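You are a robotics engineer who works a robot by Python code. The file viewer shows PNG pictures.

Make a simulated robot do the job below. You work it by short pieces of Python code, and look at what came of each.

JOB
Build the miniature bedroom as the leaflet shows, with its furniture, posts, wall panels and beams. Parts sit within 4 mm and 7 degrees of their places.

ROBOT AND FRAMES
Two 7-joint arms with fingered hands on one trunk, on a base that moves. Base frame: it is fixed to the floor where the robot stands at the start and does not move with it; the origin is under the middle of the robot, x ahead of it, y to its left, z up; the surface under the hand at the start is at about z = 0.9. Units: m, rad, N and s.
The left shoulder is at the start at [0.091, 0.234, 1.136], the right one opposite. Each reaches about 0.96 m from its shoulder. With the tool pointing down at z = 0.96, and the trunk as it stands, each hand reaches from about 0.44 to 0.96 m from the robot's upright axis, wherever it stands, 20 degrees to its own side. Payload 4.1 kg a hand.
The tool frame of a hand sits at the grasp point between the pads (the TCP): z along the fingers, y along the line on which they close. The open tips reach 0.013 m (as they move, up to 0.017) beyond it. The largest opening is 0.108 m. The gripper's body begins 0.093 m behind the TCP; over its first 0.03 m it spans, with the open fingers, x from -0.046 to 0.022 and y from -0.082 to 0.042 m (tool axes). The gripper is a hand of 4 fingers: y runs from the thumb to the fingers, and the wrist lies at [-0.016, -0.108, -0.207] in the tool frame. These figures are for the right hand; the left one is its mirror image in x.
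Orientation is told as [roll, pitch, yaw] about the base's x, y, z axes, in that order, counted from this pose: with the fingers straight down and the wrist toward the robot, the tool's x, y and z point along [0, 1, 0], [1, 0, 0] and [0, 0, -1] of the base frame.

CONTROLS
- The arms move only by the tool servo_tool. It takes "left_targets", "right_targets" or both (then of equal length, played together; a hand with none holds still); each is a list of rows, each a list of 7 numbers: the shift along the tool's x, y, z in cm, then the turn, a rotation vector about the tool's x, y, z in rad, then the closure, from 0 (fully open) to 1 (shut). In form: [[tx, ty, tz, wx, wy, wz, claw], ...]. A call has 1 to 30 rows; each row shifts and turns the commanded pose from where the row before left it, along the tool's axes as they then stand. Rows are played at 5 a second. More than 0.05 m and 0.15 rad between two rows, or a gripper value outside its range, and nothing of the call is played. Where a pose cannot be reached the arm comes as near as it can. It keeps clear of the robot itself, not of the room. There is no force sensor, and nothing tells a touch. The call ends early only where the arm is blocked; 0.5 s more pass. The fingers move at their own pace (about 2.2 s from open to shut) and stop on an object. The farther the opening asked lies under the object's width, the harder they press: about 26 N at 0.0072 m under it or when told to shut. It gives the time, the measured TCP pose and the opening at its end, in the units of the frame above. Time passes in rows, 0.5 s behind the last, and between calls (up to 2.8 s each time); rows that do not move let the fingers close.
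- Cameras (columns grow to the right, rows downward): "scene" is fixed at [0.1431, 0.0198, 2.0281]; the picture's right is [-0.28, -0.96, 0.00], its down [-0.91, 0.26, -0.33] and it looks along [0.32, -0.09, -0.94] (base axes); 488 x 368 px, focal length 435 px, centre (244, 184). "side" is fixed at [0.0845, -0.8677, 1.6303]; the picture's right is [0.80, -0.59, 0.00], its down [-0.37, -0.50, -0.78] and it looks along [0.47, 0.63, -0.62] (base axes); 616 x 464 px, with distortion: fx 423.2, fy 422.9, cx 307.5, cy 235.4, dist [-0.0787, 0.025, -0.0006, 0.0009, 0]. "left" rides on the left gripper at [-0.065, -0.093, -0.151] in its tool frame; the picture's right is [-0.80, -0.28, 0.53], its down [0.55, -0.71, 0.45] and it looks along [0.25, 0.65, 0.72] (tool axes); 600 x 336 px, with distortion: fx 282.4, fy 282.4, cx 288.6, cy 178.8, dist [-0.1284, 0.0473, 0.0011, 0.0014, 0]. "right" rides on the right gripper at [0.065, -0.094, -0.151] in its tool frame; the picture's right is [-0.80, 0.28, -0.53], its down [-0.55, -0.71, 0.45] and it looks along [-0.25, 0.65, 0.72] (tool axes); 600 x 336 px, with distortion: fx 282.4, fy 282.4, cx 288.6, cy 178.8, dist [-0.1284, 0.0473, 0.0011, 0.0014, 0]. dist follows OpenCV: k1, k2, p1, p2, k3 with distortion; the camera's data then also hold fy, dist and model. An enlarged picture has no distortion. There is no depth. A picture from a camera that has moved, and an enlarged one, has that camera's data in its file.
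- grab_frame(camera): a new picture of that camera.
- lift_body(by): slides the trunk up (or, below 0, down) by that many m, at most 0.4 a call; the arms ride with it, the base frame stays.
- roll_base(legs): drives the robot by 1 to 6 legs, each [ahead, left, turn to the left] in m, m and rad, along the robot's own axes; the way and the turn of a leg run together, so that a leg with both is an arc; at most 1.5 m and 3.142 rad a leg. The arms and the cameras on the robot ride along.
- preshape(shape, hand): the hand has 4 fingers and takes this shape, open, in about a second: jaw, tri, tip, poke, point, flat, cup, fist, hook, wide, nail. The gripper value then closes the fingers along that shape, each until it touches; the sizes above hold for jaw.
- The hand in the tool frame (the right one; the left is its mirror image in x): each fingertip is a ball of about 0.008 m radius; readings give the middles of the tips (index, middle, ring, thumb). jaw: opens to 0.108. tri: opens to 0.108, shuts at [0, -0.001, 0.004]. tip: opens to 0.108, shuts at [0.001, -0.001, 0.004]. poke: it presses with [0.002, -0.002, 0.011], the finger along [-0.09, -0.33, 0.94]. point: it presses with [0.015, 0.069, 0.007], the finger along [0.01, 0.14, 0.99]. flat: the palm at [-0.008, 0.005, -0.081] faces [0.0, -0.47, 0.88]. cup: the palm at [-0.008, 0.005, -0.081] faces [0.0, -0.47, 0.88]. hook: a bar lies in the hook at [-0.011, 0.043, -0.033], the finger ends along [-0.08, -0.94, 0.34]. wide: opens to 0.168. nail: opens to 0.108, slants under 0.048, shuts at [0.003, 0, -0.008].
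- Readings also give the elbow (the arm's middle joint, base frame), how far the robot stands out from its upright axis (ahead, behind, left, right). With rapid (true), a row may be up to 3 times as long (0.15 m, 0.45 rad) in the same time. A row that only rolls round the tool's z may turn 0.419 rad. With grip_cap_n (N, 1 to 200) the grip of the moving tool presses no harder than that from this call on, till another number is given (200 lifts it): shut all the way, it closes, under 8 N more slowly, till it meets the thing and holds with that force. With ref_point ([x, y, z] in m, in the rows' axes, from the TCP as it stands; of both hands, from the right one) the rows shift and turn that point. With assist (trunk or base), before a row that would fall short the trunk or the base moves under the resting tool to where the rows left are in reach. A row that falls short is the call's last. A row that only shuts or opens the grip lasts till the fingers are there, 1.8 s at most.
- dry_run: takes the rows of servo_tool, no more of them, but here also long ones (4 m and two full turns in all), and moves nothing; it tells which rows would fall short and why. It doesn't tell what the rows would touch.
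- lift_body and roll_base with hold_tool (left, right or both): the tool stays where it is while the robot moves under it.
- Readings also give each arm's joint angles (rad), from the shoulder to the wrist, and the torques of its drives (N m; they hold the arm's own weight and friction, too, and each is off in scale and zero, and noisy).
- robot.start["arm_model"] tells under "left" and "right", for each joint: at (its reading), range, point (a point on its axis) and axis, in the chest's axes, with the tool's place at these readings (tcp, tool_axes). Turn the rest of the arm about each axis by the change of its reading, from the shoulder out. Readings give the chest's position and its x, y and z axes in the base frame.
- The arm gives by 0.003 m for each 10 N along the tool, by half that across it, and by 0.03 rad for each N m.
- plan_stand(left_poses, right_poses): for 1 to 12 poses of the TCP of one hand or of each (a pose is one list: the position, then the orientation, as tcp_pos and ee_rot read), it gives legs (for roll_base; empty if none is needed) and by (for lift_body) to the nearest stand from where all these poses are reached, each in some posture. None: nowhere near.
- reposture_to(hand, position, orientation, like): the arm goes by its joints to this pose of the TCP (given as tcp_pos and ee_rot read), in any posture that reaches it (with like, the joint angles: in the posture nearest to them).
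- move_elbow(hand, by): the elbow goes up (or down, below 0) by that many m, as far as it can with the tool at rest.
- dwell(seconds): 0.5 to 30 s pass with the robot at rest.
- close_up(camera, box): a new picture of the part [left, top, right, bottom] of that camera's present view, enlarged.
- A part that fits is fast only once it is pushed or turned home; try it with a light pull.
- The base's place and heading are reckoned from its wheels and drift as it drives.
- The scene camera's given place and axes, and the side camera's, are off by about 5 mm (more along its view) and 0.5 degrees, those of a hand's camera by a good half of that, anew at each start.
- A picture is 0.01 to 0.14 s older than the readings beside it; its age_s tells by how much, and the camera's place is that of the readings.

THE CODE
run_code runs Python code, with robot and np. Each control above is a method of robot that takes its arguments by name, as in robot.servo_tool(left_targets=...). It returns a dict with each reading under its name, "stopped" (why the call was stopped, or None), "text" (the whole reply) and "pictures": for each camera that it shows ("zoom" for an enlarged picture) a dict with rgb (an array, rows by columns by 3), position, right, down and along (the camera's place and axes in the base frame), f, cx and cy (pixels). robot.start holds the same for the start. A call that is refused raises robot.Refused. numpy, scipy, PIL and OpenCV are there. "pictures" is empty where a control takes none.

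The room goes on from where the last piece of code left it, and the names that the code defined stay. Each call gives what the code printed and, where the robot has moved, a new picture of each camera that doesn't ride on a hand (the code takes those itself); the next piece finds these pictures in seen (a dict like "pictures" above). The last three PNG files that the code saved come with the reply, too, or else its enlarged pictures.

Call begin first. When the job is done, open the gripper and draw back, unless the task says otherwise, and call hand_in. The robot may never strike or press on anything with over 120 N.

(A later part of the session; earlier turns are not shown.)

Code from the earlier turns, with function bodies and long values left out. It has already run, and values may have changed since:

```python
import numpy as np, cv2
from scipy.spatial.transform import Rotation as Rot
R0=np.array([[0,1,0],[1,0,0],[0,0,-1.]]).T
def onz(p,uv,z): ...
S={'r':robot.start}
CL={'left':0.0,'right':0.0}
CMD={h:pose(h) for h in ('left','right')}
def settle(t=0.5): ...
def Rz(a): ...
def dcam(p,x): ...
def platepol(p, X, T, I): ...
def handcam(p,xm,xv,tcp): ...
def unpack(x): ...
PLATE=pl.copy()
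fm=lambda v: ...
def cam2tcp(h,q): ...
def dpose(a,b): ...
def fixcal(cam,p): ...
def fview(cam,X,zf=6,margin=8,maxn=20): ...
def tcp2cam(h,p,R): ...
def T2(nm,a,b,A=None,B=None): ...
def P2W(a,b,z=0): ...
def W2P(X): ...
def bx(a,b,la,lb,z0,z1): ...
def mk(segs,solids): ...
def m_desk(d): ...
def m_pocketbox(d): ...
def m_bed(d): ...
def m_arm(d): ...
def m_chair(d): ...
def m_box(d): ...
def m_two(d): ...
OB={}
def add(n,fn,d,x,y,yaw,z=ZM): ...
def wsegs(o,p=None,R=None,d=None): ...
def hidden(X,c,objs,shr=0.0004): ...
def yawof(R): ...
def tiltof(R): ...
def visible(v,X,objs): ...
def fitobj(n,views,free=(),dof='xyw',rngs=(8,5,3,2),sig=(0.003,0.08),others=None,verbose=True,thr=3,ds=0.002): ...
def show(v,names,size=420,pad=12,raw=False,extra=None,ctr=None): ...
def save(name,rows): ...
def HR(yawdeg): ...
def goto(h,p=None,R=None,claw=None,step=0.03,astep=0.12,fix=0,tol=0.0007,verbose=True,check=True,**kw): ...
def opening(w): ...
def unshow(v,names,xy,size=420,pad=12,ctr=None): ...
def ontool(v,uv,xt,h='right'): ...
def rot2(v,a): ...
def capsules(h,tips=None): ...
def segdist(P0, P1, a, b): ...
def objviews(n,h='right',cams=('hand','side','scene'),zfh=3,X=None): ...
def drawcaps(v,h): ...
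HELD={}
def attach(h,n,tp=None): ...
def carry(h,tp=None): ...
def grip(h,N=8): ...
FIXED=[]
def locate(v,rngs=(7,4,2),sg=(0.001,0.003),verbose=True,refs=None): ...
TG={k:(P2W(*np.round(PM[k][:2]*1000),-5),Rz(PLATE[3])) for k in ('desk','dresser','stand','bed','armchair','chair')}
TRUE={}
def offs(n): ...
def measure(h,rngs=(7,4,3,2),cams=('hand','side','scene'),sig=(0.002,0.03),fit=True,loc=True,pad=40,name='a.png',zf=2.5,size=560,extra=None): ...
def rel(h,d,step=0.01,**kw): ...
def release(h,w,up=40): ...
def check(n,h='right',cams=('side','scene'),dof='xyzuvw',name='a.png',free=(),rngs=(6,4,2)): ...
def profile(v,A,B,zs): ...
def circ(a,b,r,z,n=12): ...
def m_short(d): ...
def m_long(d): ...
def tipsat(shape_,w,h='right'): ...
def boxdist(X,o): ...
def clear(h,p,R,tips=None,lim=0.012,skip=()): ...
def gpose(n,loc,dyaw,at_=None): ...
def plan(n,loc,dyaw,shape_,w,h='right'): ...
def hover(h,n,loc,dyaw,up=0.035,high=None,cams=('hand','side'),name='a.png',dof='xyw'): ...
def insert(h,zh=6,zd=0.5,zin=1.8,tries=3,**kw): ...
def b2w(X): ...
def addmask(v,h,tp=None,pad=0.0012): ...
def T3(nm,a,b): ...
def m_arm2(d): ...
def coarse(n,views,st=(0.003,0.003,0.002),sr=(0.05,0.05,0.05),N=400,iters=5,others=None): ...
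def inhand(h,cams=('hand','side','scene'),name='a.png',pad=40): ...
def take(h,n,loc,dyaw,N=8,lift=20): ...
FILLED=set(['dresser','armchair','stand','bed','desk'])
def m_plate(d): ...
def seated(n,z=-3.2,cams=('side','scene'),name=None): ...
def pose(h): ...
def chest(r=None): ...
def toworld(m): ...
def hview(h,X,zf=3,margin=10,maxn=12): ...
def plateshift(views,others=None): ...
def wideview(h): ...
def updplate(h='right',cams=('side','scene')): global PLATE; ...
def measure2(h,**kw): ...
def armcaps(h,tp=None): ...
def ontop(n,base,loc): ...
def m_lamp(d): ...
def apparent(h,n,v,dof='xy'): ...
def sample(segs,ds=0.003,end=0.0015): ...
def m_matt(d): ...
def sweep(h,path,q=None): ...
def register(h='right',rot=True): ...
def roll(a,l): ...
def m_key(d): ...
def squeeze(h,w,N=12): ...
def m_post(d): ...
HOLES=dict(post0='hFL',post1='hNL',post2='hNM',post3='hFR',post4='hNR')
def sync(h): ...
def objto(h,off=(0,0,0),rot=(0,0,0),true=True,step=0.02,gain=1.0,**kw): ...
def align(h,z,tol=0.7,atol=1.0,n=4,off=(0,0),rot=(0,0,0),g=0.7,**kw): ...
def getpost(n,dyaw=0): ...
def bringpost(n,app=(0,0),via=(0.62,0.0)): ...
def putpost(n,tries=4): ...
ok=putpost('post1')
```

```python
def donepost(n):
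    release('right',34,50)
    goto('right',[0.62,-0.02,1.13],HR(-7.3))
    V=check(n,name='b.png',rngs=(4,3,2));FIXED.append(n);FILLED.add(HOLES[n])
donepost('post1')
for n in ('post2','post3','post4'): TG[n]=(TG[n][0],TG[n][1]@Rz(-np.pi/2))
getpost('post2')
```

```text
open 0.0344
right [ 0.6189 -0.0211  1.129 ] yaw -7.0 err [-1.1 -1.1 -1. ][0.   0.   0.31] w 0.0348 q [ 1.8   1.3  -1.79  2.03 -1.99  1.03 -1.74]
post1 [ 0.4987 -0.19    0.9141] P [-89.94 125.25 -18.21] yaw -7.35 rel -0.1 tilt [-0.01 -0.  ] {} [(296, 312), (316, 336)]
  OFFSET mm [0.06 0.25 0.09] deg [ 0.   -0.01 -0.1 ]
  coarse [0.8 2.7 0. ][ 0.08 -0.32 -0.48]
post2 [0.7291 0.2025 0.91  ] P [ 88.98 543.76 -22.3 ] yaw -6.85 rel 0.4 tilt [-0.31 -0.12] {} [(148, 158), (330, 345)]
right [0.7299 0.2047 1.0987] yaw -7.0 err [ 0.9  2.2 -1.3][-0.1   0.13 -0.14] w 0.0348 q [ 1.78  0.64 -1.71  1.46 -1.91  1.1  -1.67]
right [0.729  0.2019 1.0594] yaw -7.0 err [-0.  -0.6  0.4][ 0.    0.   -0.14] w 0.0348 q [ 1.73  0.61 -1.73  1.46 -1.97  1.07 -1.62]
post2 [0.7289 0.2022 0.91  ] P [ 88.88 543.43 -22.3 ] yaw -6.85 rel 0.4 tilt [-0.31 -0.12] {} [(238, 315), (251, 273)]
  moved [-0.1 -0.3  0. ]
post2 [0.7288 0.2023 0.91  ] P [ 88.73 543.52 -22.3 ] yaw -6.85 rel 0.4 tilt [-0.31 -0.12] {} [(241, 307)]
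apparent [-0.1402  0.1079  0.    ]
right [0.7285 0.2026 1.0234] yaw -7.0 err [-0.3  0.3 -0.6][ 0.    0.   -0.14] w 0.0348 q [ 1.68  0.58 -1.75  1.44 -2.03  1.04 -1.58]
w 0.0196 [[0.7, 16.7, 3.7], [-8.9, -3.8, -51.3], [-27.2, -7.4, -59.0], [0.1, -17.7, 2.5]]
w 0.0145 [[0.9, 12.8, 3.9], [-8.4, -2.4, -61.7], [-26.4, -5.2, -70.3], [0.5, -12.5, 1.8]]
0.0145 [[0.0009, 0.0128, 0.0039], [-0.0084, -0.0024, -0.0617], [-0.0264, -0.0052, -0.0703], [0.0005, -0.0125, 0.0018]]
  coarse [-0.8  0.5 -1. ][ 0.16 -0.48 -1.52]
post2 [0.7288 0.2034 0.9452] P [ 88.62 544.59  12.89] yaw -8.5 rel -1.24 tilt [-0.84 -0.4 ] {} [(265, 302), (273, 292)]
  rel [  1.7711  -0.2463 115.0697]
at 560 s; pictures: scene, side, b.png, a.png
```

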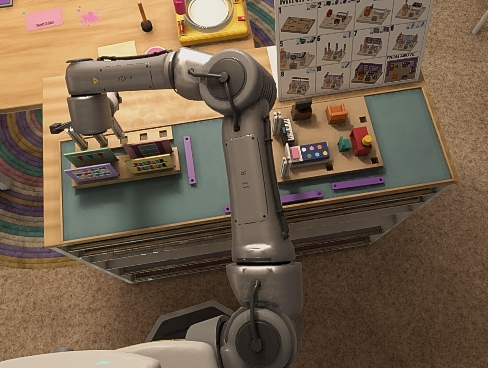

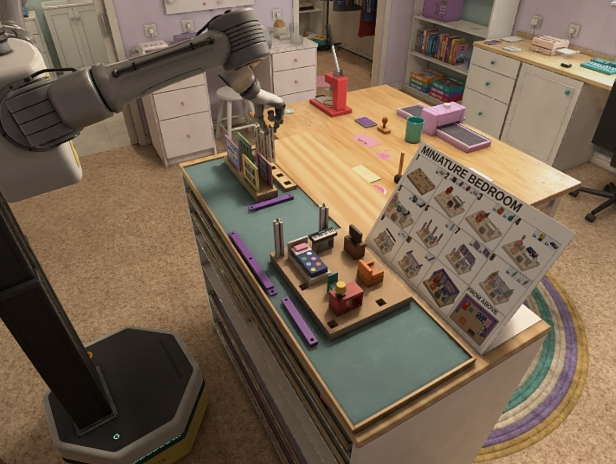

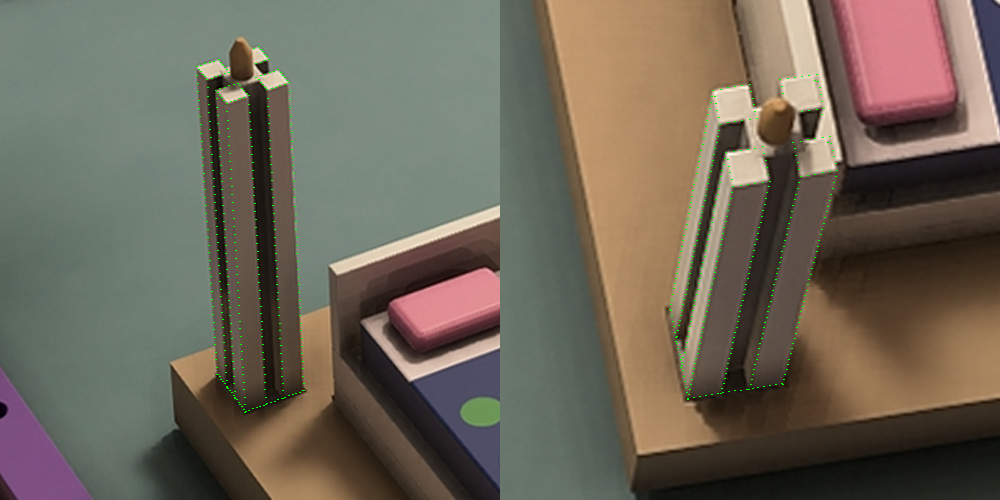

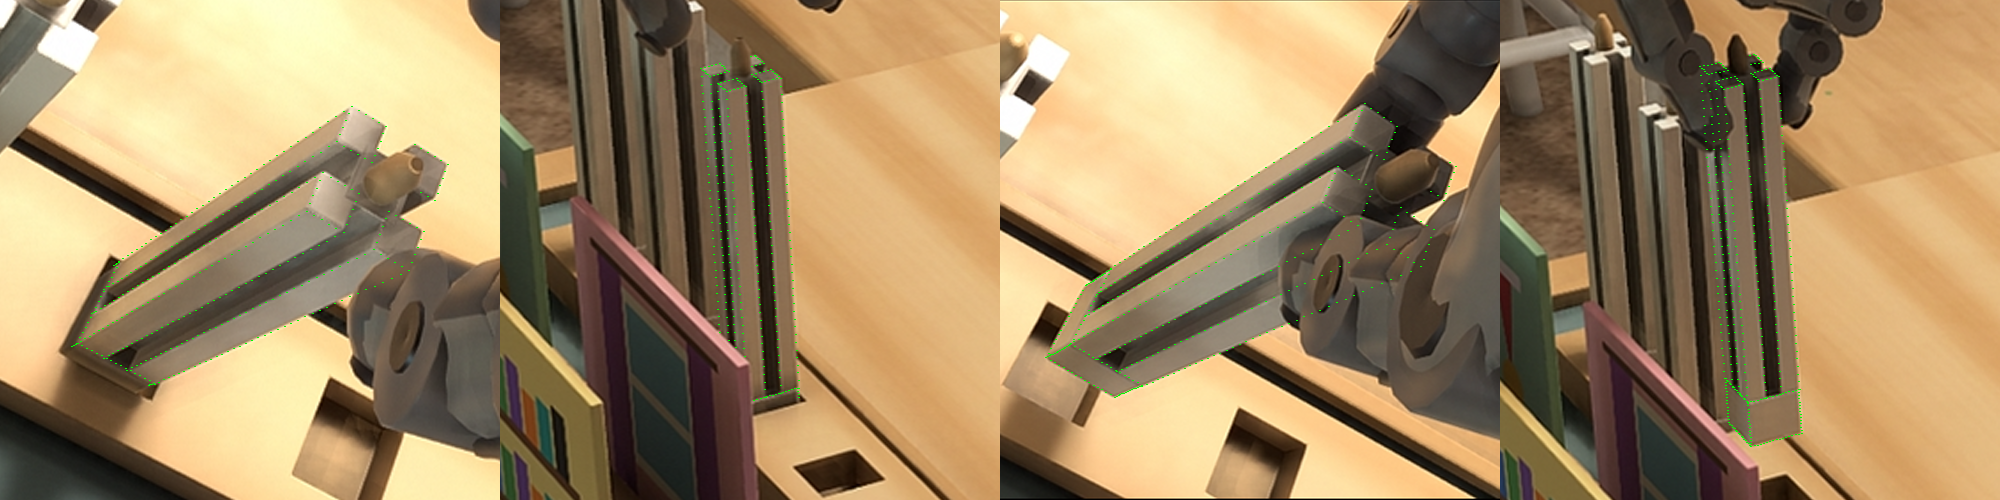

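```python
def bringpost(n,app=(0,0),via=(0.60,0.0),yaw=-50):
    rel('right',(0,0,115),step=0.025)
    goto('right',[via[0],via[1],1.205],HR(yaw))
    objto('right',(app[0],app[1],165),true=False,step=0.03)
    objto('right',(app[0],app[1],110),true=False,step=0.03)
    V=measure2('right',name=None)
    objto('right',(app[0],app[1],32),step=0.015)
    return measure2('right',size=640,pad=15)
V=bringpost('post2',(-3,0))
e,a=offs('post2')
if np.abs(e[:2]).max()<8: ok=putpost('post2');print(ok)
```

```text
right [ 0.6004 -0.0002  1.206 ] yaw -49.8 err [ 0.4 -0.2  1. ][ 0.15 -0.09  0.15] w 0.0125 q [ 1.99  1.11 -1.77  1.94 -1.72  1.57 -1.1 ]
right [ 0.4791 -0.317   1.1937] yaw -95.5 err [ 0.4 -1.4 -0.4][-0.16 -0.1   0.13] w 0.0105 q [ 1.94  1.79 -1.92  1.94 -1.82  1.77 -1.08]
right [ 0.4778 -0.319   1.138 ] yaw -95.5 err [-0.9 -3.5 -1.1][-0.1  -0.05  0.18] w 0.0094 q [ 1.89  1.75 -2.03  1.96 -1.85  1.64 -0.98]
  cam [-0.  -2.8 -0.8][-0.05 -0.1   0.17] 814 995
  in-hand change [0. 0. 0.][ 0. -0.  0.]
  OFFSET mm [ -3.36  -4.34 108.76] deg [-0.07 -0.19  0.22]
  coarse [0.9 2.5 2. ][ 2.53  0.69 -2.41]
  cam [-0.  -2.8 -0.8][-0.04 -0.09  0.17] 810 995
post2 [ 0.4793 -0.3127  1.0234] P [-93.75   1.17  91.13] yaw -98.96 rel -91.71 tilt [ 0.72 -2.36] {} [(134, 290), (155, 223), (196, 245)]
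  in-hand change [ 0.2 -0.   1.4][-0.01  0.06 -0.5 ]
  OFFSET mm [ -3.75   1.17 109.43] deg [ 2.35  0.75 -1.69]
  cam [-1.4 -2.   0.1][ 0.22 -0.19  0.05] 692 909
  in-hand change [ 0. -0.  0.][-0.  0. -0.]
  OFFSET mm [-1.81  3.69 33.41] deg [ 0.18 -0.01  0.19]
  coarse [ 0.1 -0.9  1.1][ 0.39 -0.68 -0.56]
  cam [-1.4 -2.   0.1][ 0.23 -0.19  0.05] 687 905
post2 [ 0.4825 -0.3108  0.9483] P [-90.8    3.42  15.96] yaw -98.19 rel -90.94 tilt [-0.65 -0.75] {} [(201, 298), (206, 221), (201, 215)]
  in-hand change [ 0.  -0.1  0.3][ 0.1  -0.01  0.56]
  OFFSET mm [-0.8   3.42 34.26] deg [ 0.75 -0.64 -0.94]
  cam [-0.5 -1.3  0.1][ 0.14 -0.14  0.17] 702 879
post2 [ 0.4835 -0.3136  0.9324] P [-89.43   0.78   0.11] yaw -98.31 rel -91.05 tilt [-0.35  0.01] {} [(233, 312), (211, 222), (211, 222)]
  in-hand change [ 1.  -0.7 -0.1][0.17 0.56 0.66]
  OFFSET mm [ 0.57  0.78 18.41] deg [-0.01 -0.35 -1.05]
  cam [-1.5 -1.6 -0.1][ 0.08 -0.17  0.11] 701 878
post2 [ 0.4829 -0.3171  0.933 ] P [-89.62  -2.79   0.64] yaw -98.41 rel -91.16 tilt [-0.4   1.27] {} [(212, 301), (198, 220), (203, 215)]
  in-hand change [0.  2.6 0.2][-1.21  0.01  1.01]
  OFFSET mm [ 0.38 -2.79 18.94] deg [-1.26 -0.41 -1.15]
  cam [-2.  -1.4 -0.2][ 0.12 -0.05  0.03] 674 889
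post2 [ 0.4825 -0.3115  0.9319] P [-90.72   2.73  -0.41] yaw -97.45 rel -90.19 tilt [ 0.02 -1.67] {} [(224, 300), (206, 218), (206, 221)]
  in-hand change [ 0.2 -3.1  0.2][1.58 0.13 0.33]
  OFFSET mm [-0.72  2.73 17.89] deg [ 1.67  0.02 -0.19]
  cam [-1.2 -1.7  0.4][ 0.13 -0.18  0.07] 684 888
post2 [ 0.4854 -0.314   0.9291] P [-87.49   0.59  -3.24] yaw -98.21 rel -90.95 tilt [-1.35 -1.22] {} [(183, 271), (210, 220), (55, 128)]
  in-hand change [1.1 0.1 3.7][1.02 1.22 0.8 ]
  OFFSET mm [ 2.51  0.59 15.06] deg [ 1.23 -1.34 -0.96]
  cam [-1.8 -1.6  0.7][ 0.15 -0.24  0.07] 695 903
post2 [ 0.4807 -0.3165  0.9366] P [-91.8   -2.44   4.29] yaw -96.59 rel -89.34 tilt [1.51 2.77] {} [(198, 290), (221, 229), (208, 222)]
  in-hand change [-1.6  2.9 -3.6][-2.66 -1.55 -0.71]
  OFFSET mm [-1.8  -2.44 22.58] deg [-2.76  1.53  0.63]
  cam [-1.1 -2.9  1.7][ 0.07 -0.24  0.11] 666 890
post2 [ 0.4804 -0.3132  0.9263] P [-92.54   0.75  -6.01] yaw -96.9 rel -89.65 tilt [ 0.66 -0.89] {} [(160, 252), (209, 216), (54, 122)]
  in-hand change [-1.4 -2.1  2.8][2.39 0.07 0.21]
  OFFSET mm [-2.54  0.75 12.29] deg [0.9  0.65 0.36]
not in
  cam [-1.3 -2.3  1.3][ 0.2  -0.11  0.11] 674 895
post2 [ 0.477  -0.314   0.9321] P [-95.77  -0.5   -0.2 ] yaw -96.09 rel -88.84 tilt [2.84 0.9 ] {} [(221, 293), (225, 232), (212, 224)]
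  in-hand change [-3.3  0.9 -3.5][-1.53 -2.31 -0.87]
  OFFSET mm [-5.77 -0.5  18.1 ] deg [-0.87  2.85  1.14]
  cam [-0.9 -1.6  0.6][ 0.1  -0.06  0.1 ] 730 915
post2 [ 0.4812 -0.3151  0.9318] P [-91.52  -1.02  -0.52] yaw -95.97 rel -88.71 tilt [1.01 0.51] {} [(160, 292), (213, 234), (162, 188)]
  in-hand change [-1.8  1.2  0.7][-0.59 -0.93 -1.18]
  OFFSET mm [-1.52 -1.02 17.77] deg [-0.49  1.02  1.28]
  cam [-0.9 -1.9  0.4][ 0.15 -0.12  0.05] 706 892
post2 [ 0.483  -0.3169  0.931 ] P [-89.56  -2.54  -1.34] yaw -96.23 rel -88.97 tilt [-0.12  0.7 ] {} [(53, 132), (48, 110), (34, 81)]
  in-hand change [0.4 1.4 1.4][-0.51  0.13 -1.12]
  OFFSET mm [ 0.44 -2.54 16.96] deg [-0.7  -0.11  1.03]
  cam [-1.4 -0.1  0.1][ 0.17 -0.3   0.03] 718 905
post2 [ 0.4836 -0.3132  0.9312] P [-89.37   1.16  -1.13] yaw -97.99 rel -90.73 tilt [ 0.29 -0.55] {} [(73, 141), (41, 100), (37, 99)]
  in-hand change [-0.5 -0.7  1.1][ 0.77 -0.3   0.78]
  OFFSET mm [ 0.63  1.16 17.17] deg [ 0.54  0.3  -0.73]
  cam [-1.9 -2.   0.9][ 0.16 -0.12 -0.  ] 704 899
post2 [ 0.482  -0.3125  0.9326] P [-91.03   1.69   0.24] yaw -95.57 rel -88.32 tilt [ 0.21 -1.23] {} [(61, 123), (39, 109), (36, 86)]
  in-hand change [ 0.2 -0.7  0.2][ 0.81  0.19 -2.35]
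  OFFSET mm [-1.03  1.69 18.54] deg [1.23 0.19 1.69]
  cam [-0.1 -1.4  0.6][ 0.12 -0.2   0.14] 715 897
post2 [ 0.4842 -0.3132  0.9309] P [-88.74   1.22  -1.42] yaw -94.63 rel -87.37 tilt [-0.71 -1.14] {} [(55, 139), (55, 114), (38, 99)]
  in-hand change [ 0.3 -1.4  1.5][ 1.45  0.5  -2.26]
  OFFSET mm [ 1.26  1.22 16.87] deg [ 1.12 -0.74  2.62]
  cam [-1.6 -1.   0.7][ 0.12 -0.29  0.05] 680 865
post2 [ 0.4836 -0.3129  0.9261] P [-89.38   1.46  -6.23] yaw -95.59 rel -88.33 tilt [ 0.05 -1.03] {} [(47, 110), (42, 106), (48, 111)]
  in-hand change [ 0.1 -0.9  0.6][ 0.33 -0.03 -0.04]
  OFFSET mm [ 0.62  1.46 12.07] deg [1.03 0.03 1.67]
not in
  cam [-1.9 -0.9  2.1][ 0.05 -0.14  0.03] 690 863
post2 [ 0.4833 -0.3133  0.93  ] P [-89.64   1.04  -2.32] yaw -95.88 rel -88.62 tilt [ 0.48 -1.08] {} [(68, 131), (54, 121), (51, 123)]
  in-hand change [-0.5  0.1  0.6][ 0.02 -0.56  0.25]
  OFFSET mm [ 0.36  1.04 15.98] deg [1.08 0.47 1.38]
  cam [-0.8 -1.1  1. ][ 0.05 -0.13  0.06] 677 857
post2 [ 0.4832 -0.3131  0.9307] P [-89.75   1.26  -1.59] yaw -95.88 rel -88.62 tilt [ 0.45 -1.39] {} [(61, 122), (65, 132), (54, 117)]
  in-hand change [ 0.2 -1.1  1. ][ 0.94 -0.3  -1.01]
  OFFSET mm [ 0.25  1.26 16.71] deg [1.39 0.44 1.38]
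  cam [-1.  -0.1  1.3][ 0.09 -0.12  0.05] 677 849
post2 [ 0.4825 -0.3125  0.9323] P [-90.57   1.7   -0.01] yaw -97.83 rel -90.57 tilt [ 0.51 -1.57] {} [(48, 98), (101, 154), (47, 114)]
  in-hand change [-0.9 -1.3  0.8][ 1.19 -0.46  1.  ]
  OFFSET mm [-0.57  1.7  18.29] deg [ 1.57  0.52 -0.56]
  cam [-1.5 -1.   1.3][ 0.09 -0.21  0.05] 673 840
post2 [ 0.483  -0.3153  0.9302] P [-89.7   -1.04  -2.12] yaw -97.99 rel -90.73 tilt [-0.6  -0.49] {} [(54, 106), (93, 155), (31, 83)]
  in-hand change [-0.3 -0.2  2.7][0.55 0.29 0.75]
  OFFSET mm [ 0.3  -1.04 16.18] deg [ 0.5  -0.6  -0.74]
  cam [-0.7 -0.8  0.4][ 0.24 -0.11  0.14] 679 848
post2 [ 0.4823 -0.3137  0.929 ] P [-90.57   0.55  -3.32] yaw -96.3 rel -89.04 tilt [-0.52 -1.1 ] {} [(57, 102), (113, 155), (45, 103)]
  in-hand change [ 0.3 -1.4  3.3][ 1.09  0.72 -1.03]
  OFFSET mm [-0.57  0.55 14.98] deg [ 1.09 -0.53  0.95]
  cam [-2.1 -0.9  1. ][ 0.14 -0.13  0.02] 681 834
post2 [ 0.4838 -0.3129  0.9316] P [-89.27   1.48  -0.71] yaw -96.47 rel -89.21 tilt [-0.57 -1.02] {} [(44, 113), (98, 161), (49, 113)]
  in-hand change [ 0.1 -0.5  0.7][ 0.49  0.33 -0.63]
  OFFSET mm [ 0.73  1.48 17.59] deg [ 1.02 -0.58  0.78]
  cam [-0.1 -2.2  0.2][ 0.15 -0.18  0.02] 672 831
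post2 [ 0.4823 -0.3136  0.9265] P [-90.58   0.59  -5.78] yaw -96.99 rel -89.73 tilt [-0.06 -1.  ] {} [(25, 89), (101, 163), (33, 93)]
  in-hand change [-0.2 -0.6  1. ][ 0.49 -0.01  0.12]
  OFFSET mm [-0.58  0.59 12.52] deg [ 1.   -0.06  0.27]
  cam [-0.9 -1.2  1.1][ 0.15 -0.14  0.01] 659 833
post2 [ 0.4825 -0.3131  0.9142] P [-90.44   1.18 -18.08] yaw -96.91 rel -89.66 tilt [-0.31 -1.12] {} [(48, 96), (107, 161), (54, 96)]
  in-hand change [ 0.3 -0.8  2. ][0.68 0.4  0.02]
  OFFSET mm [-0.44  1.18  0.22] deg [ 1.12 -0.31  0.34]
  cam [-0.8 -2.   0.6][ 0.17 -0.12  0.13] 651 835
post2 [ 0.4825 -0.3132  0.914 ] P [-90.46   1.01 -18.32] yaw -97.33 rel -90.07 tilt [ 0.24 -0.8 ] {} [(47, 97), (108, 167), (47, 96)]
  in-hand change [-1.  -0.2 -1.1][ 0.18 -0.49  0.37]
  OFFSET mm [-0.46  1.01 -0.02] deg [ 0.8   0.24 -0.07]
True
at 588 s; pictures: scene, side, a.png
```

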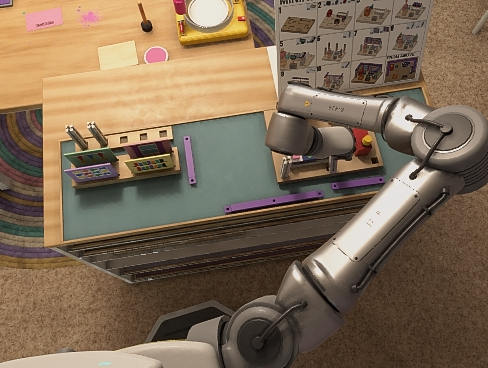

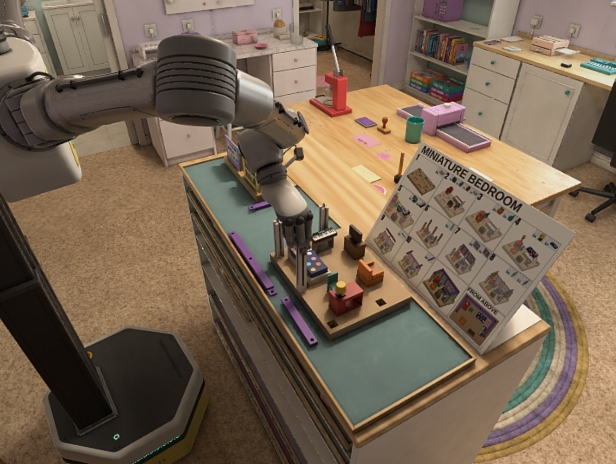

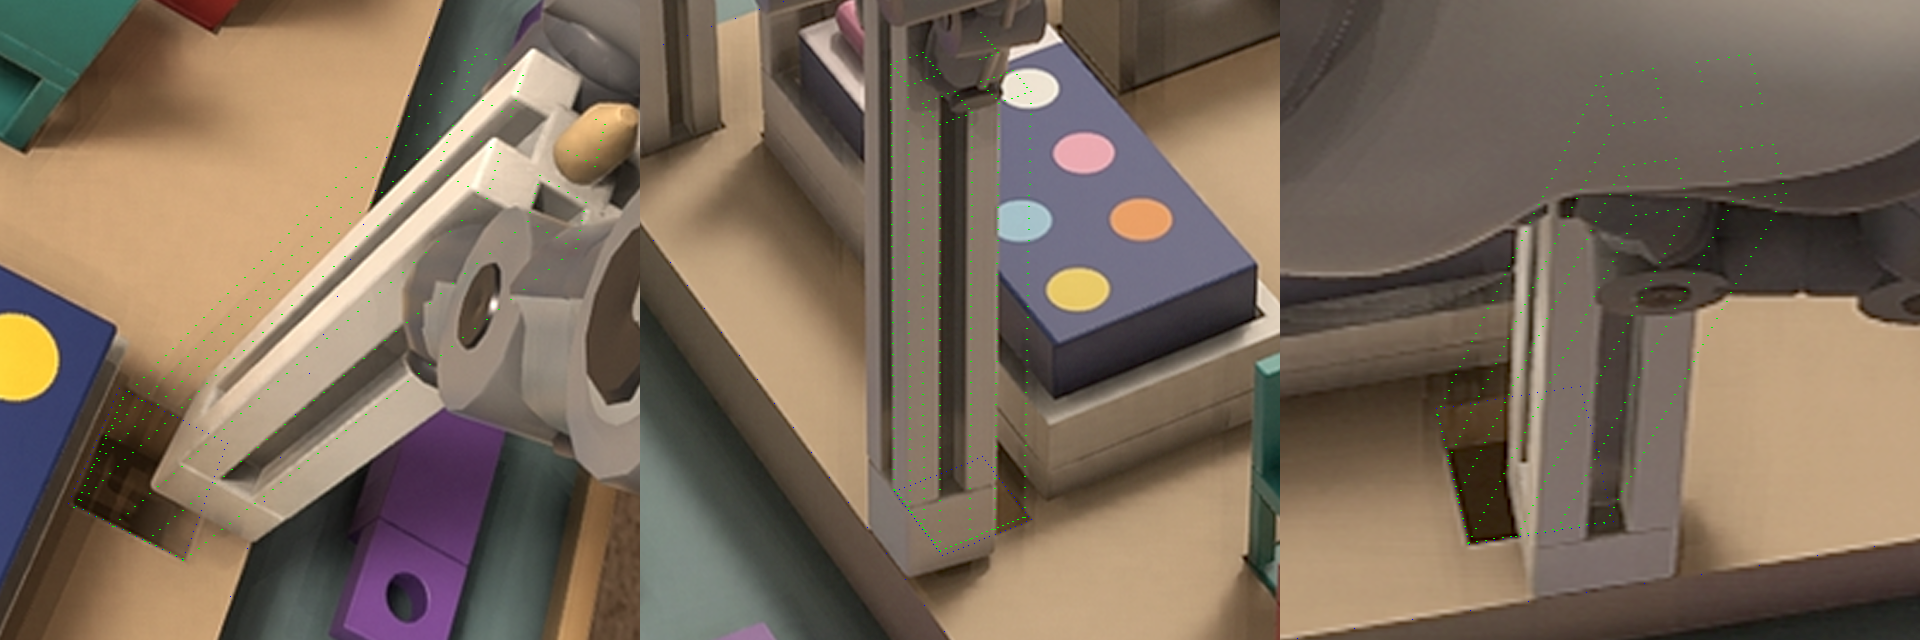

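```python
print(S['r']['right_gripper_width'],S['r']['right_fingertips'],S['r']['right_joint torques'])
o=OB['post2'];pt=onz(V[1],unshow(V[1],'post2',(908-640,576),640,15),PLATE[2]);print(W2P(pt))
o['p']=pt+Rz(PLATE[3])@[0.0087,0.0087,-0.0029];o['R']=TG['post2'][1].copy()
coarse('post2',V,st=(0.002,0.002,0.001),sr=(0.03,0.03,0.05),N=800,iters=6);fitobj('post2',V,dof='xyzuvw',rngs=(4,3,2),sig=(0.002,0.03));attach('right','post2',TRUE['right']);print(HELD['right'][1]*1000,offs('post2'))
save('a.png',[[show(v,'post2',640,40) for v in V]])
Vp=updplate()
```

```text
0.0082 [[0.0015, 0.0112, 0.0043], [-0.0085, -0.0043, -0.0531], [-0.0269, -0.0078, -0.0611], [-0.0007, -0.013, 0.0032]] [15.06, 3.56, 6.04, 0.22, 0.41, 0.62, 0.21]
[-107.1388  -10.811     0.    ]
  coarse [7.6 4.  2.7][ 0.15 -0.45 -0.52]
post2 [ 0.4826 -0.3107  0.932 ] P [-90.7    3.57  -0.32] yaw -98.21 rel -90.95 tilt [-0.57 -0.69] {} [(171, 259), (208, 226), (206, 226)]
[ -4.2997 -11.8681 111.5256] (array([-0.6992,  3.5743, 17.9733]), array([ 0.6975, -0.5615, -0.9575]))
plate [ 0.5722 -0.3254  0.9323] P [0.04 0.22 0.  ] yaw -7.24 rel 0.02 tilt [0. 0.] {} [(130, 135), (100, 103)]
at 588 s; pictures: a.png
```

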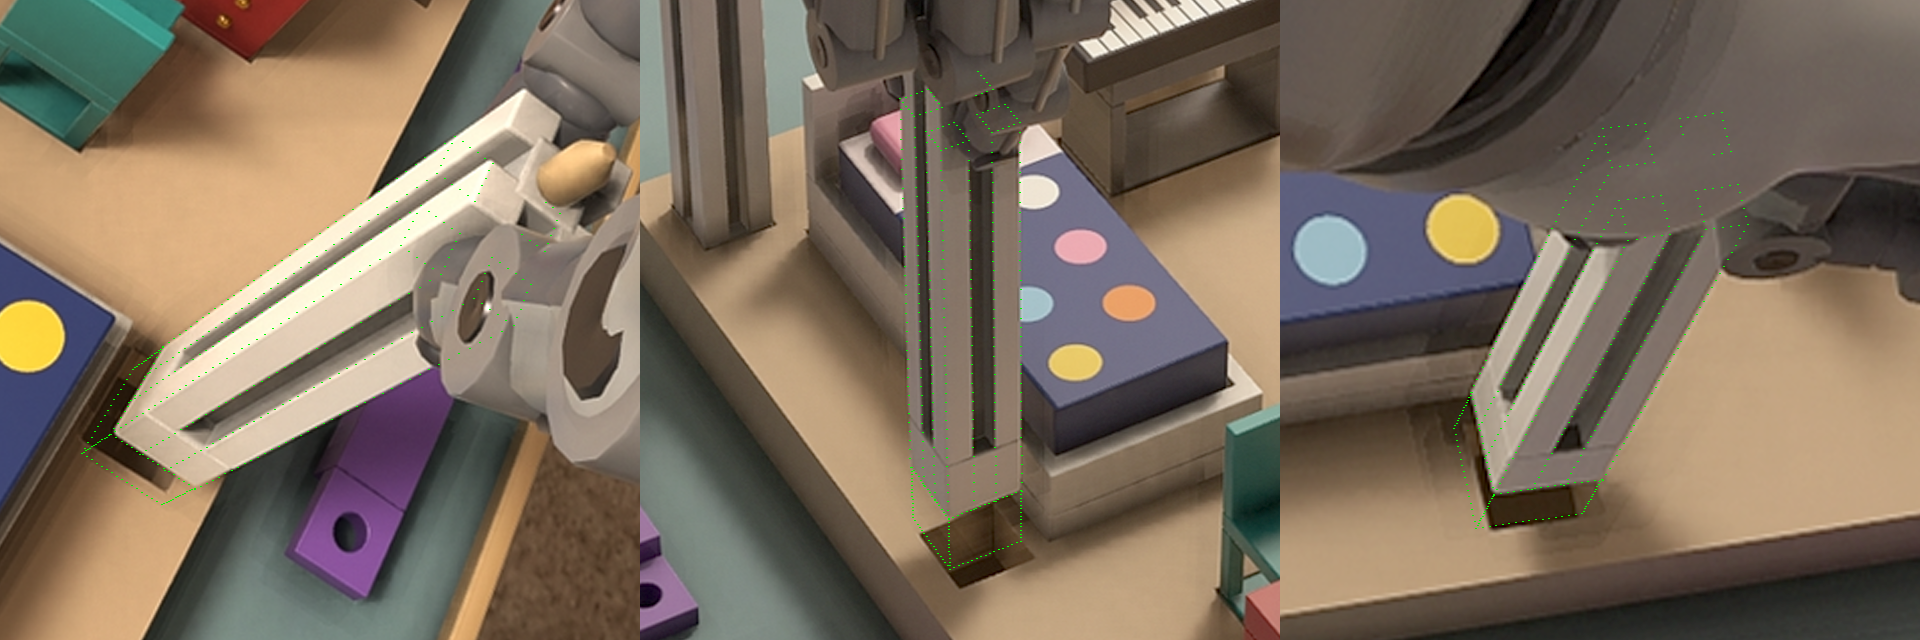

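```python
o=OB['post2'];o['p']=P2W(-98,-11,-2.9);o['R']=TG['post2'][1].copy();attach('right','post2',TRUE['right'])
V=measure('right',fit=False,name=None)
coarse('post2',V,st=(0.003,0.003,0.001),sr=(0.03,0.03,0.05),N=800,iters=6);fitobj('post2',V,dof='xyzuvw',rngs=(4,3,2),sig=(0.002,0.03));attach('right','post2',TRUE['right']);print(HELD['right'][1]*1000,offs('post2'))
save('a.png',[[show(v,'post2',640,40) for v in V]])
```

```text
cam [-0.7 -1.8  0.6][ 0.16 -0.13  0.14] 654 847
  in-hand change [0. 0. 0.][-0. -0.  0.]
  OFFSET mm [ -7.96 -10.8   15.37] deg [-0.   -0.01  0.01]
  coarse [2.6 8.6 2.4][-2.88  3.   -3.05]
post2 [ 0.4725 -0.3186  0.9314] P [-99.74  -5.8   -0.96] yaw -100.2 rel -92.96 tilt [2.95 3.85] {} [(156, 229), (240, 254), (59, 111)]
[-13.3046  -2.5849 113.2508] (array([-9.7379, -5.8032, 17.3349]), array([-3.9349,  2.8475, -3.0529]))
at 588 s; pictures: a.png
```

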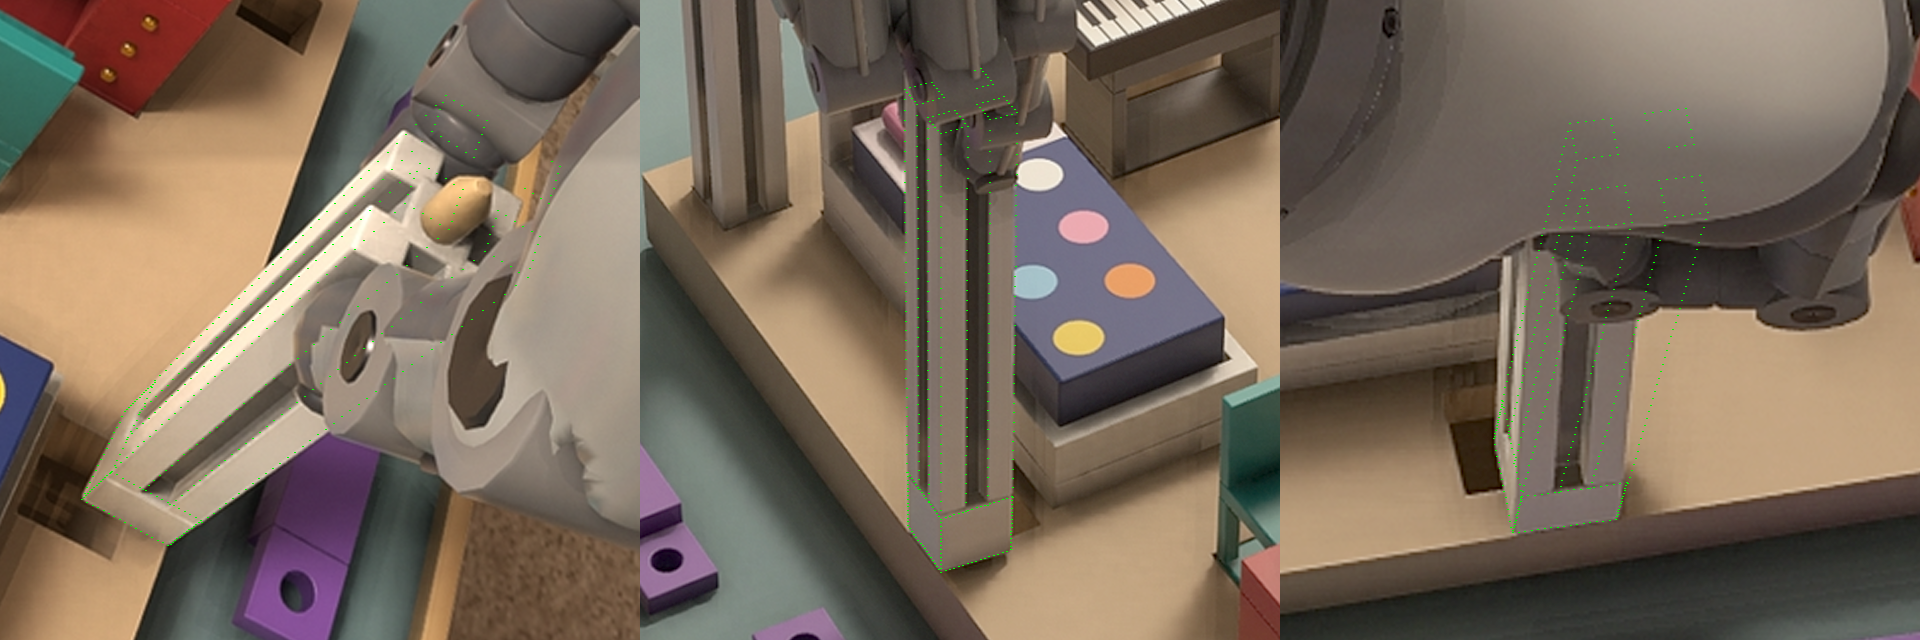

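```python
def Rfromz(z,R):
    z=z/np.linalg.norm(z);ax=np.cross(R[:,2],z);return Rot.from_rotvec(ax/max(1e-9,np.linalg.norm(ax))*np.arcsin(np.linalg.norm(ax))).as_matrix()@R
tp,tR=TRUE['right'];g=tp+tR@[0.0004,-0.001,0.004];f=P2W(-99.5,-7.5,0.5);print(W2P(g),tiltof(-tR))
o['R']=Rfromz(g-f,TG['post2'][1]);o['p']=f-o['R'][:,2]*0.0029;print(tiltof(o['R']))
coarse('post2',V,st=(0.001,0.001,0.001),sr=(0.015,0.015,0.05),N=800,iters=6);fitobj('post2',V,dof='xyzuvw',rngs=(4,3,2),sig=(0.002,0.03));attach('right','post2',TRUE['right']);print(HELD['right'][1]*1000,offs('post2'))
save('a.png',[[show(v,'post2',640,40) for v in V]])
```

```text
[-89.9878   9.3477 107.6721] [-2.0595  8.8069]
[5.0044 8.8637]
  coarse [-0.2  0.5  1.8][ 0.66 -0.47 -2.6 ]
post2 [ 0.4722 -0.3192  0.9311] P [-99.97  -6.37  -1.2 ] yaw -99.77 rel -92.53 tilt [4.92 7.82] {} [(206, 286), (231, 242), (198, 210)]
[-13.5426  -2.0602 113.5643] (array([-9.9703, -6.3686, 17.097 ]), array([-7.9763,  4.7435, -2.8492]))
at 588 s; pictures: a.png
```

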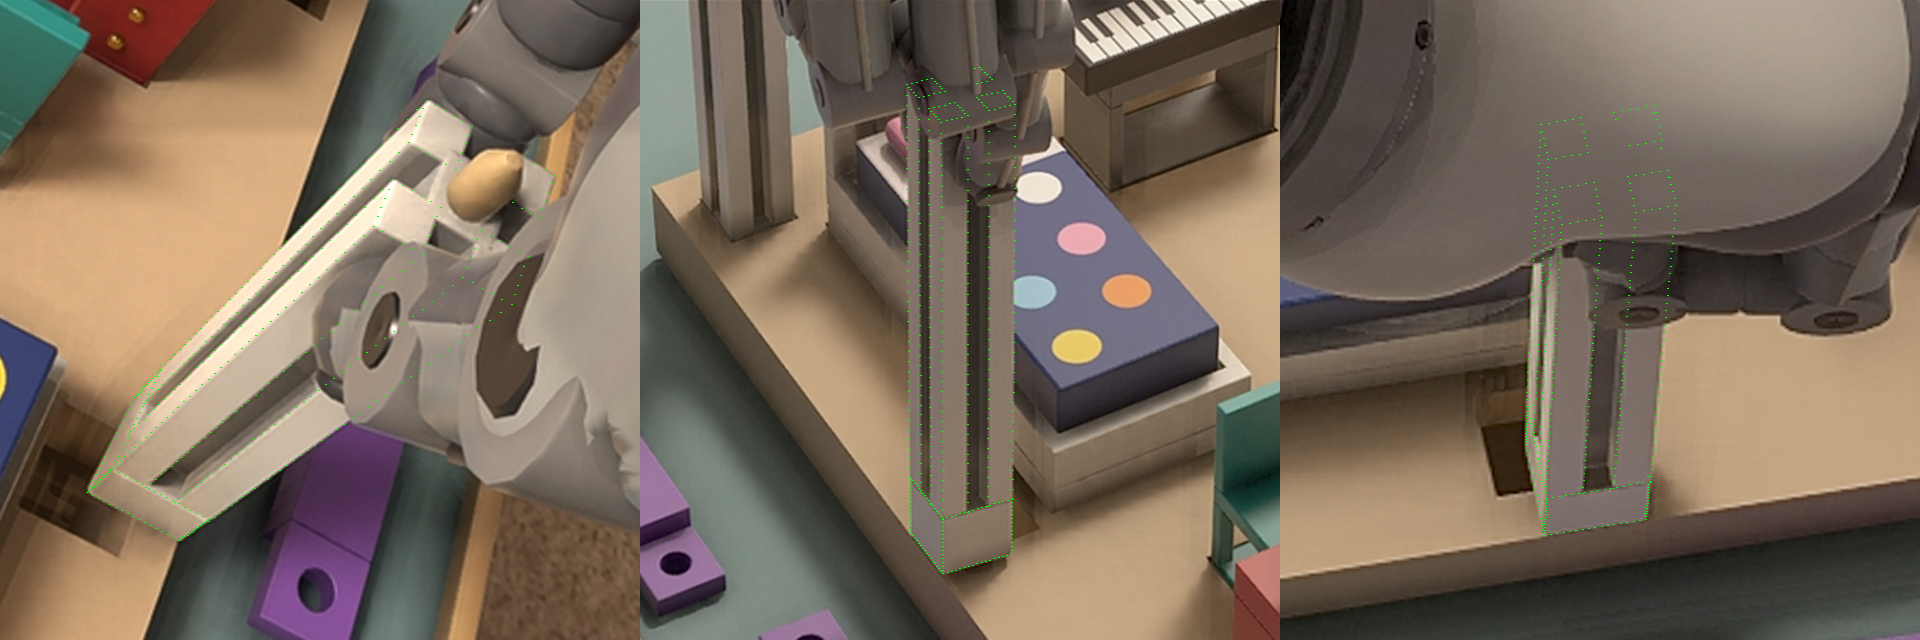

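```python
import inspect
print(pose('right'),CMD['right'],CL['right'])
rel('right',(0,0,14),step=0.004);settle(1.5)
V=measure2('right',size=640,pad=25)
print(S['r']['right_gripper_width'],S['r']['right_fingertips'],tiltof(pose('right')[1]@R0.T))
```

```text
(array([ 0.4841, -0.304 ,  1.0421]), array([[ 0.9904, -0.138 ,  0.012 ],
       [-0.1344, -0.9782, -0.1585],
       [ 0.0336,  0.1554, -0.9873]])) (array([ 0.4829, -0.3039,  1.0432]), array([[ 0.9894, -0.1448,  0.0136],
       [-0.1408, -0.977 , -0.1602],
       [ 0.0364,  0.1566, -0.987 ]])) 0.9166666666666666
  cam [-0.7 -1.   1.3][ 0.16 -0.16  0.13] 682 846
  in-hand change [-0.  0. -0.][-0. -0. -0.]
  OFFSET mm [-11.13  -6.53  31.66] deg [-8.01  4.78 -2.88]
  coarse [0.3 0.2 0.5][-0.12  0.04  0.46]
  cam [-0.7 -1.   1.3][ 0.16 -0.16  0.13] 686 845
post2 [ 0.4714 -0.3191  0.9454] P [-100.78   -6.44   13.11] yaw -99.71 rel -92.47 tilt [4.78 7.79] {} [(196, 285), (218, 240), (196, 210)]
  in-hand change [ 0.  -0.2  0.7][0.19 0.13 0.38]
  OFFSET mm [-10.78  -6.44  31.41] deg [-7.93  4.61 -2.78]
0.0082 [[0.0015, 0.0112, 0.0043], [-0.0085, -0.0043, -0.0531], [-0.0269, -0.0078, -0.0611], [-0.0007, -0.013, 0.0032]] [-1.8238  8.9794]
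at 590 s; pictures: scene, side, a.png
```

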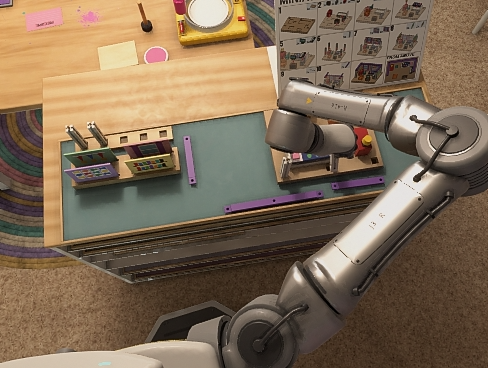

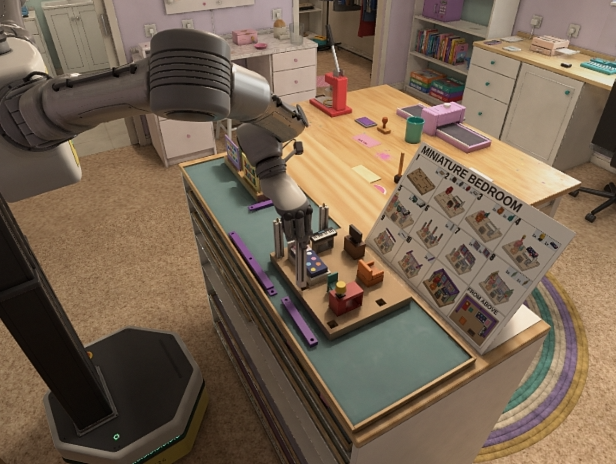

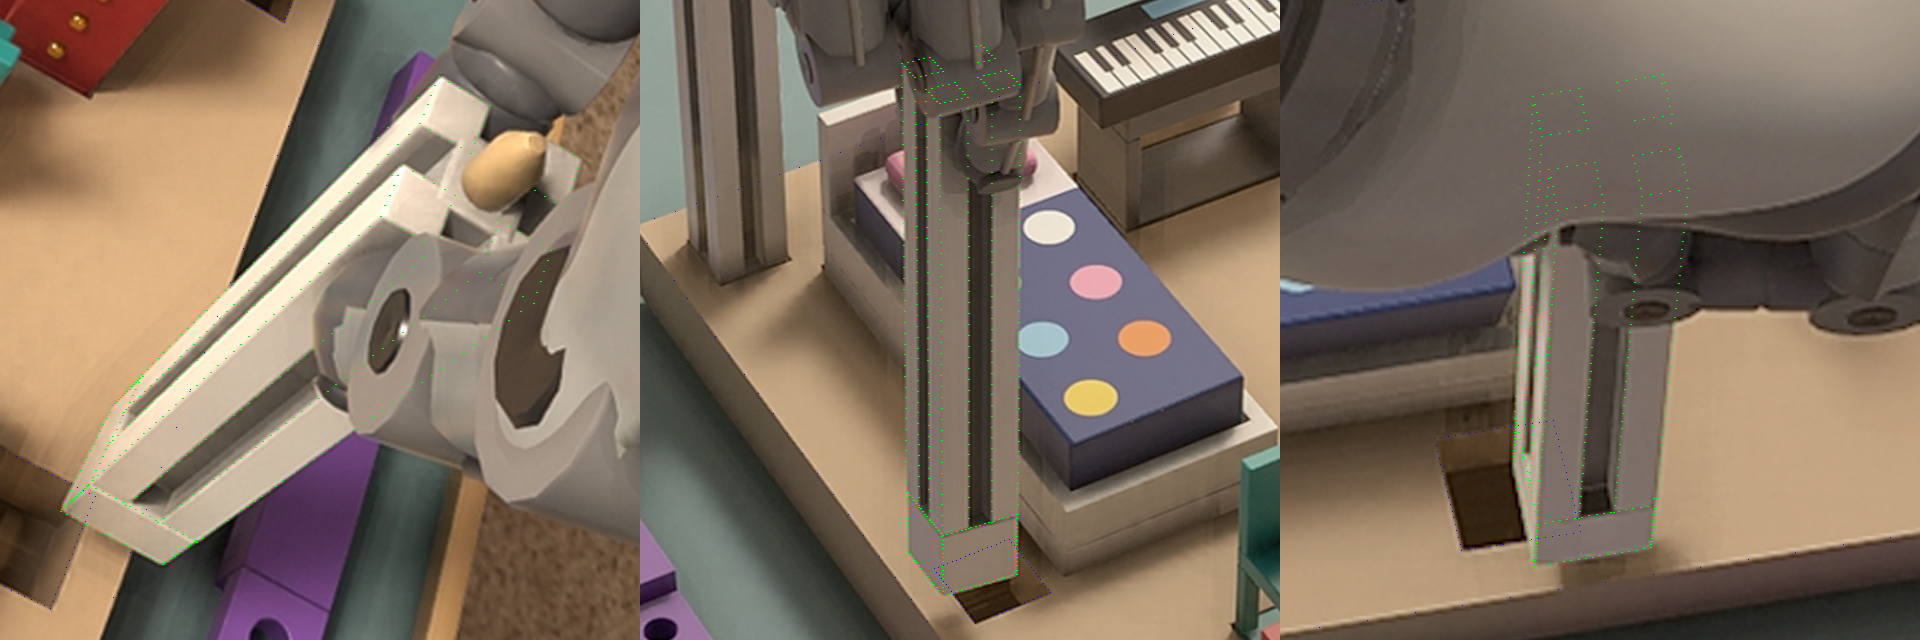

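```python
objto('right',(0,0,30),step=0.004,astep=0.03);settle(1.5)
V=measure2('right',size=640,pad=25)
print(S['r']['right_gripper_width'],S['r']['right_fingertips'],tiltof(pose('right')[1]@R0.T))
```

```text
cam [-1.3  0.   0.9][ 0.12 -0.2  -0.01] 693 919
  in-hand change [0. 0. 0.][-0. -0.  0.]
  OFFSET mm [ 1.17  0.12 29.28] deg [-0.1  -0.14 -0.4 ]
  coarse [-0.6  0.1  0.5][-0.36  0.86 -0.09]
  cam [-1.3  0.   0.9][ 0.12 -0.2  -0.01] 694 919
post2 [ 0.4825 -0.3142  0.9431] P [-90.35  -0.2   10.8 ] yaw -98.2 rel -90.96 tilt [0.55 0.21] {} [(217, 283), (208, 222), (109, 121)]
  in-hand change [-0.  -0.3  0.7][0.29 0.12 0.52]
  OFFSET mm [-0.35 -0.2  29.1 ] deg [-0.22  0.55 -0.96]
0.0082 [[0.0015, 0.0112, 0.0043], [-0.0085, -0.0043, -0.0531], [-0.0269, -0.0078, -0.0611], [-0.0007, -0.013, 0.0032]] [-6.7666  0.9379]
at 593 s; pictures: scene, side, a.png
```

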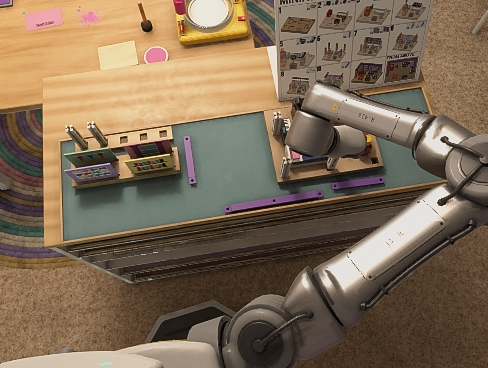

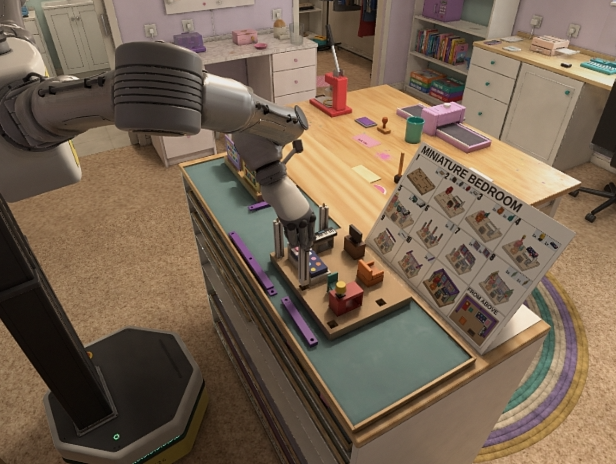

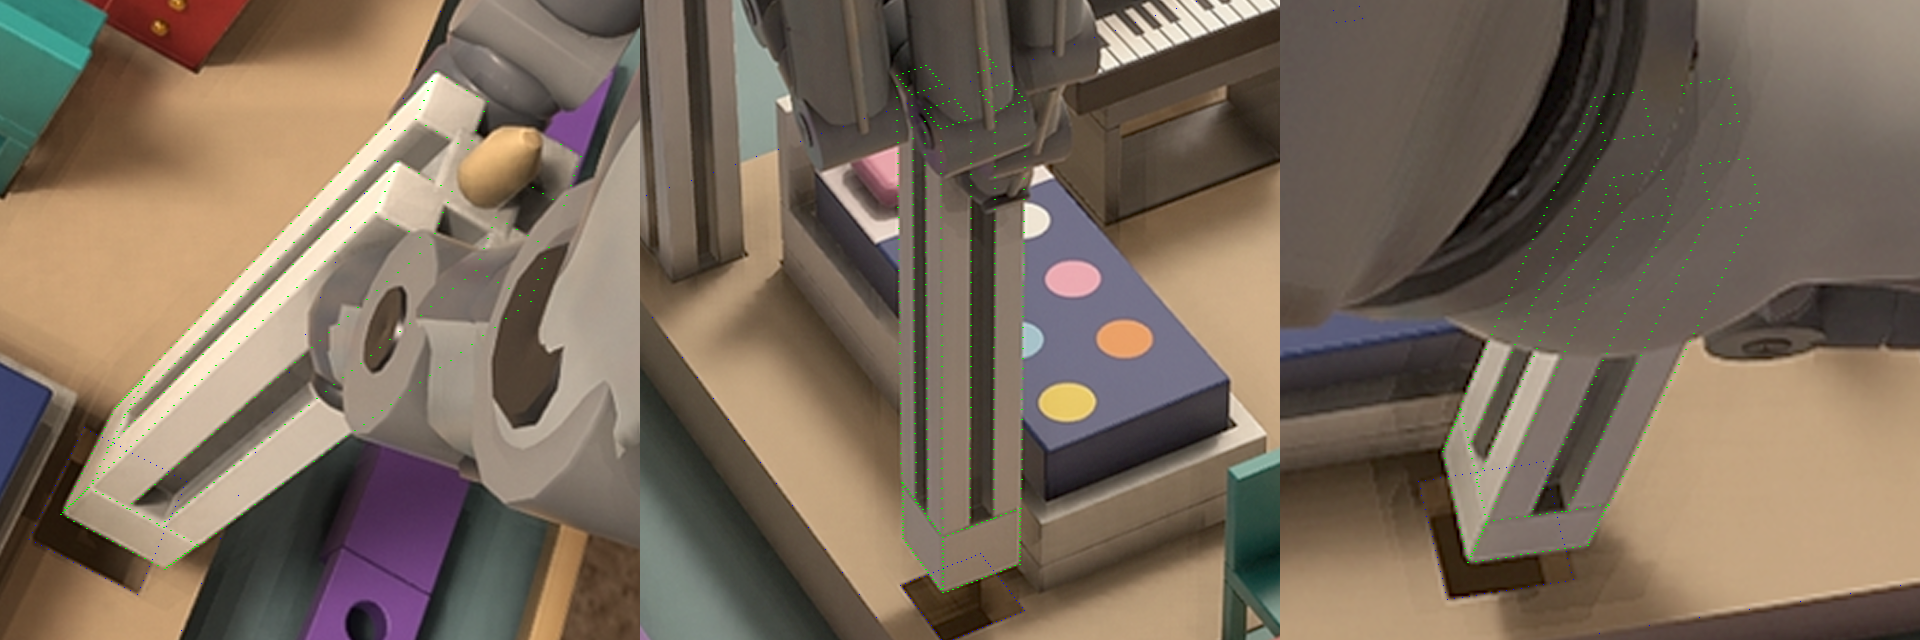

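```python
objto('right',(0,0,19),step=0.002,gain=0.5);settle(1.0)
V=measure2('right',size=640,pad=25)
```

```text
cam [-1.3 -1.5  0.8][ 0.03 -0.2   0.09] 667 904
  in-hand change [-0. -0.  0.][-0.  0.  0.]
  OFFSET mm [-0.21 -0.29 18.85] deg [-0.05  0.35 -0.43]
  coarse [0.1 0.4 1.2][-0.5   0.41  0.46]
  cam [-1.3 -1.5  0.8][ 0.03 -0.2   0.09] 674 903
post2 [ 0.4824 -0.3144  0.9329] P [-90.51  -0.33   0.56] yaw -97.59 rel -90.36 tilt [0.5  0.06] {} [(215, 277), (210, 218), (92, 101)]
  in-hand change [-0.1 -0.2  1.3][0.48 0.21 0.45]
  OFFSET mm [-0.51 -0.33 18.85] deg [-0.06  0.5  -0.36]
at 596 s; pictures: scene, side, a.png
```

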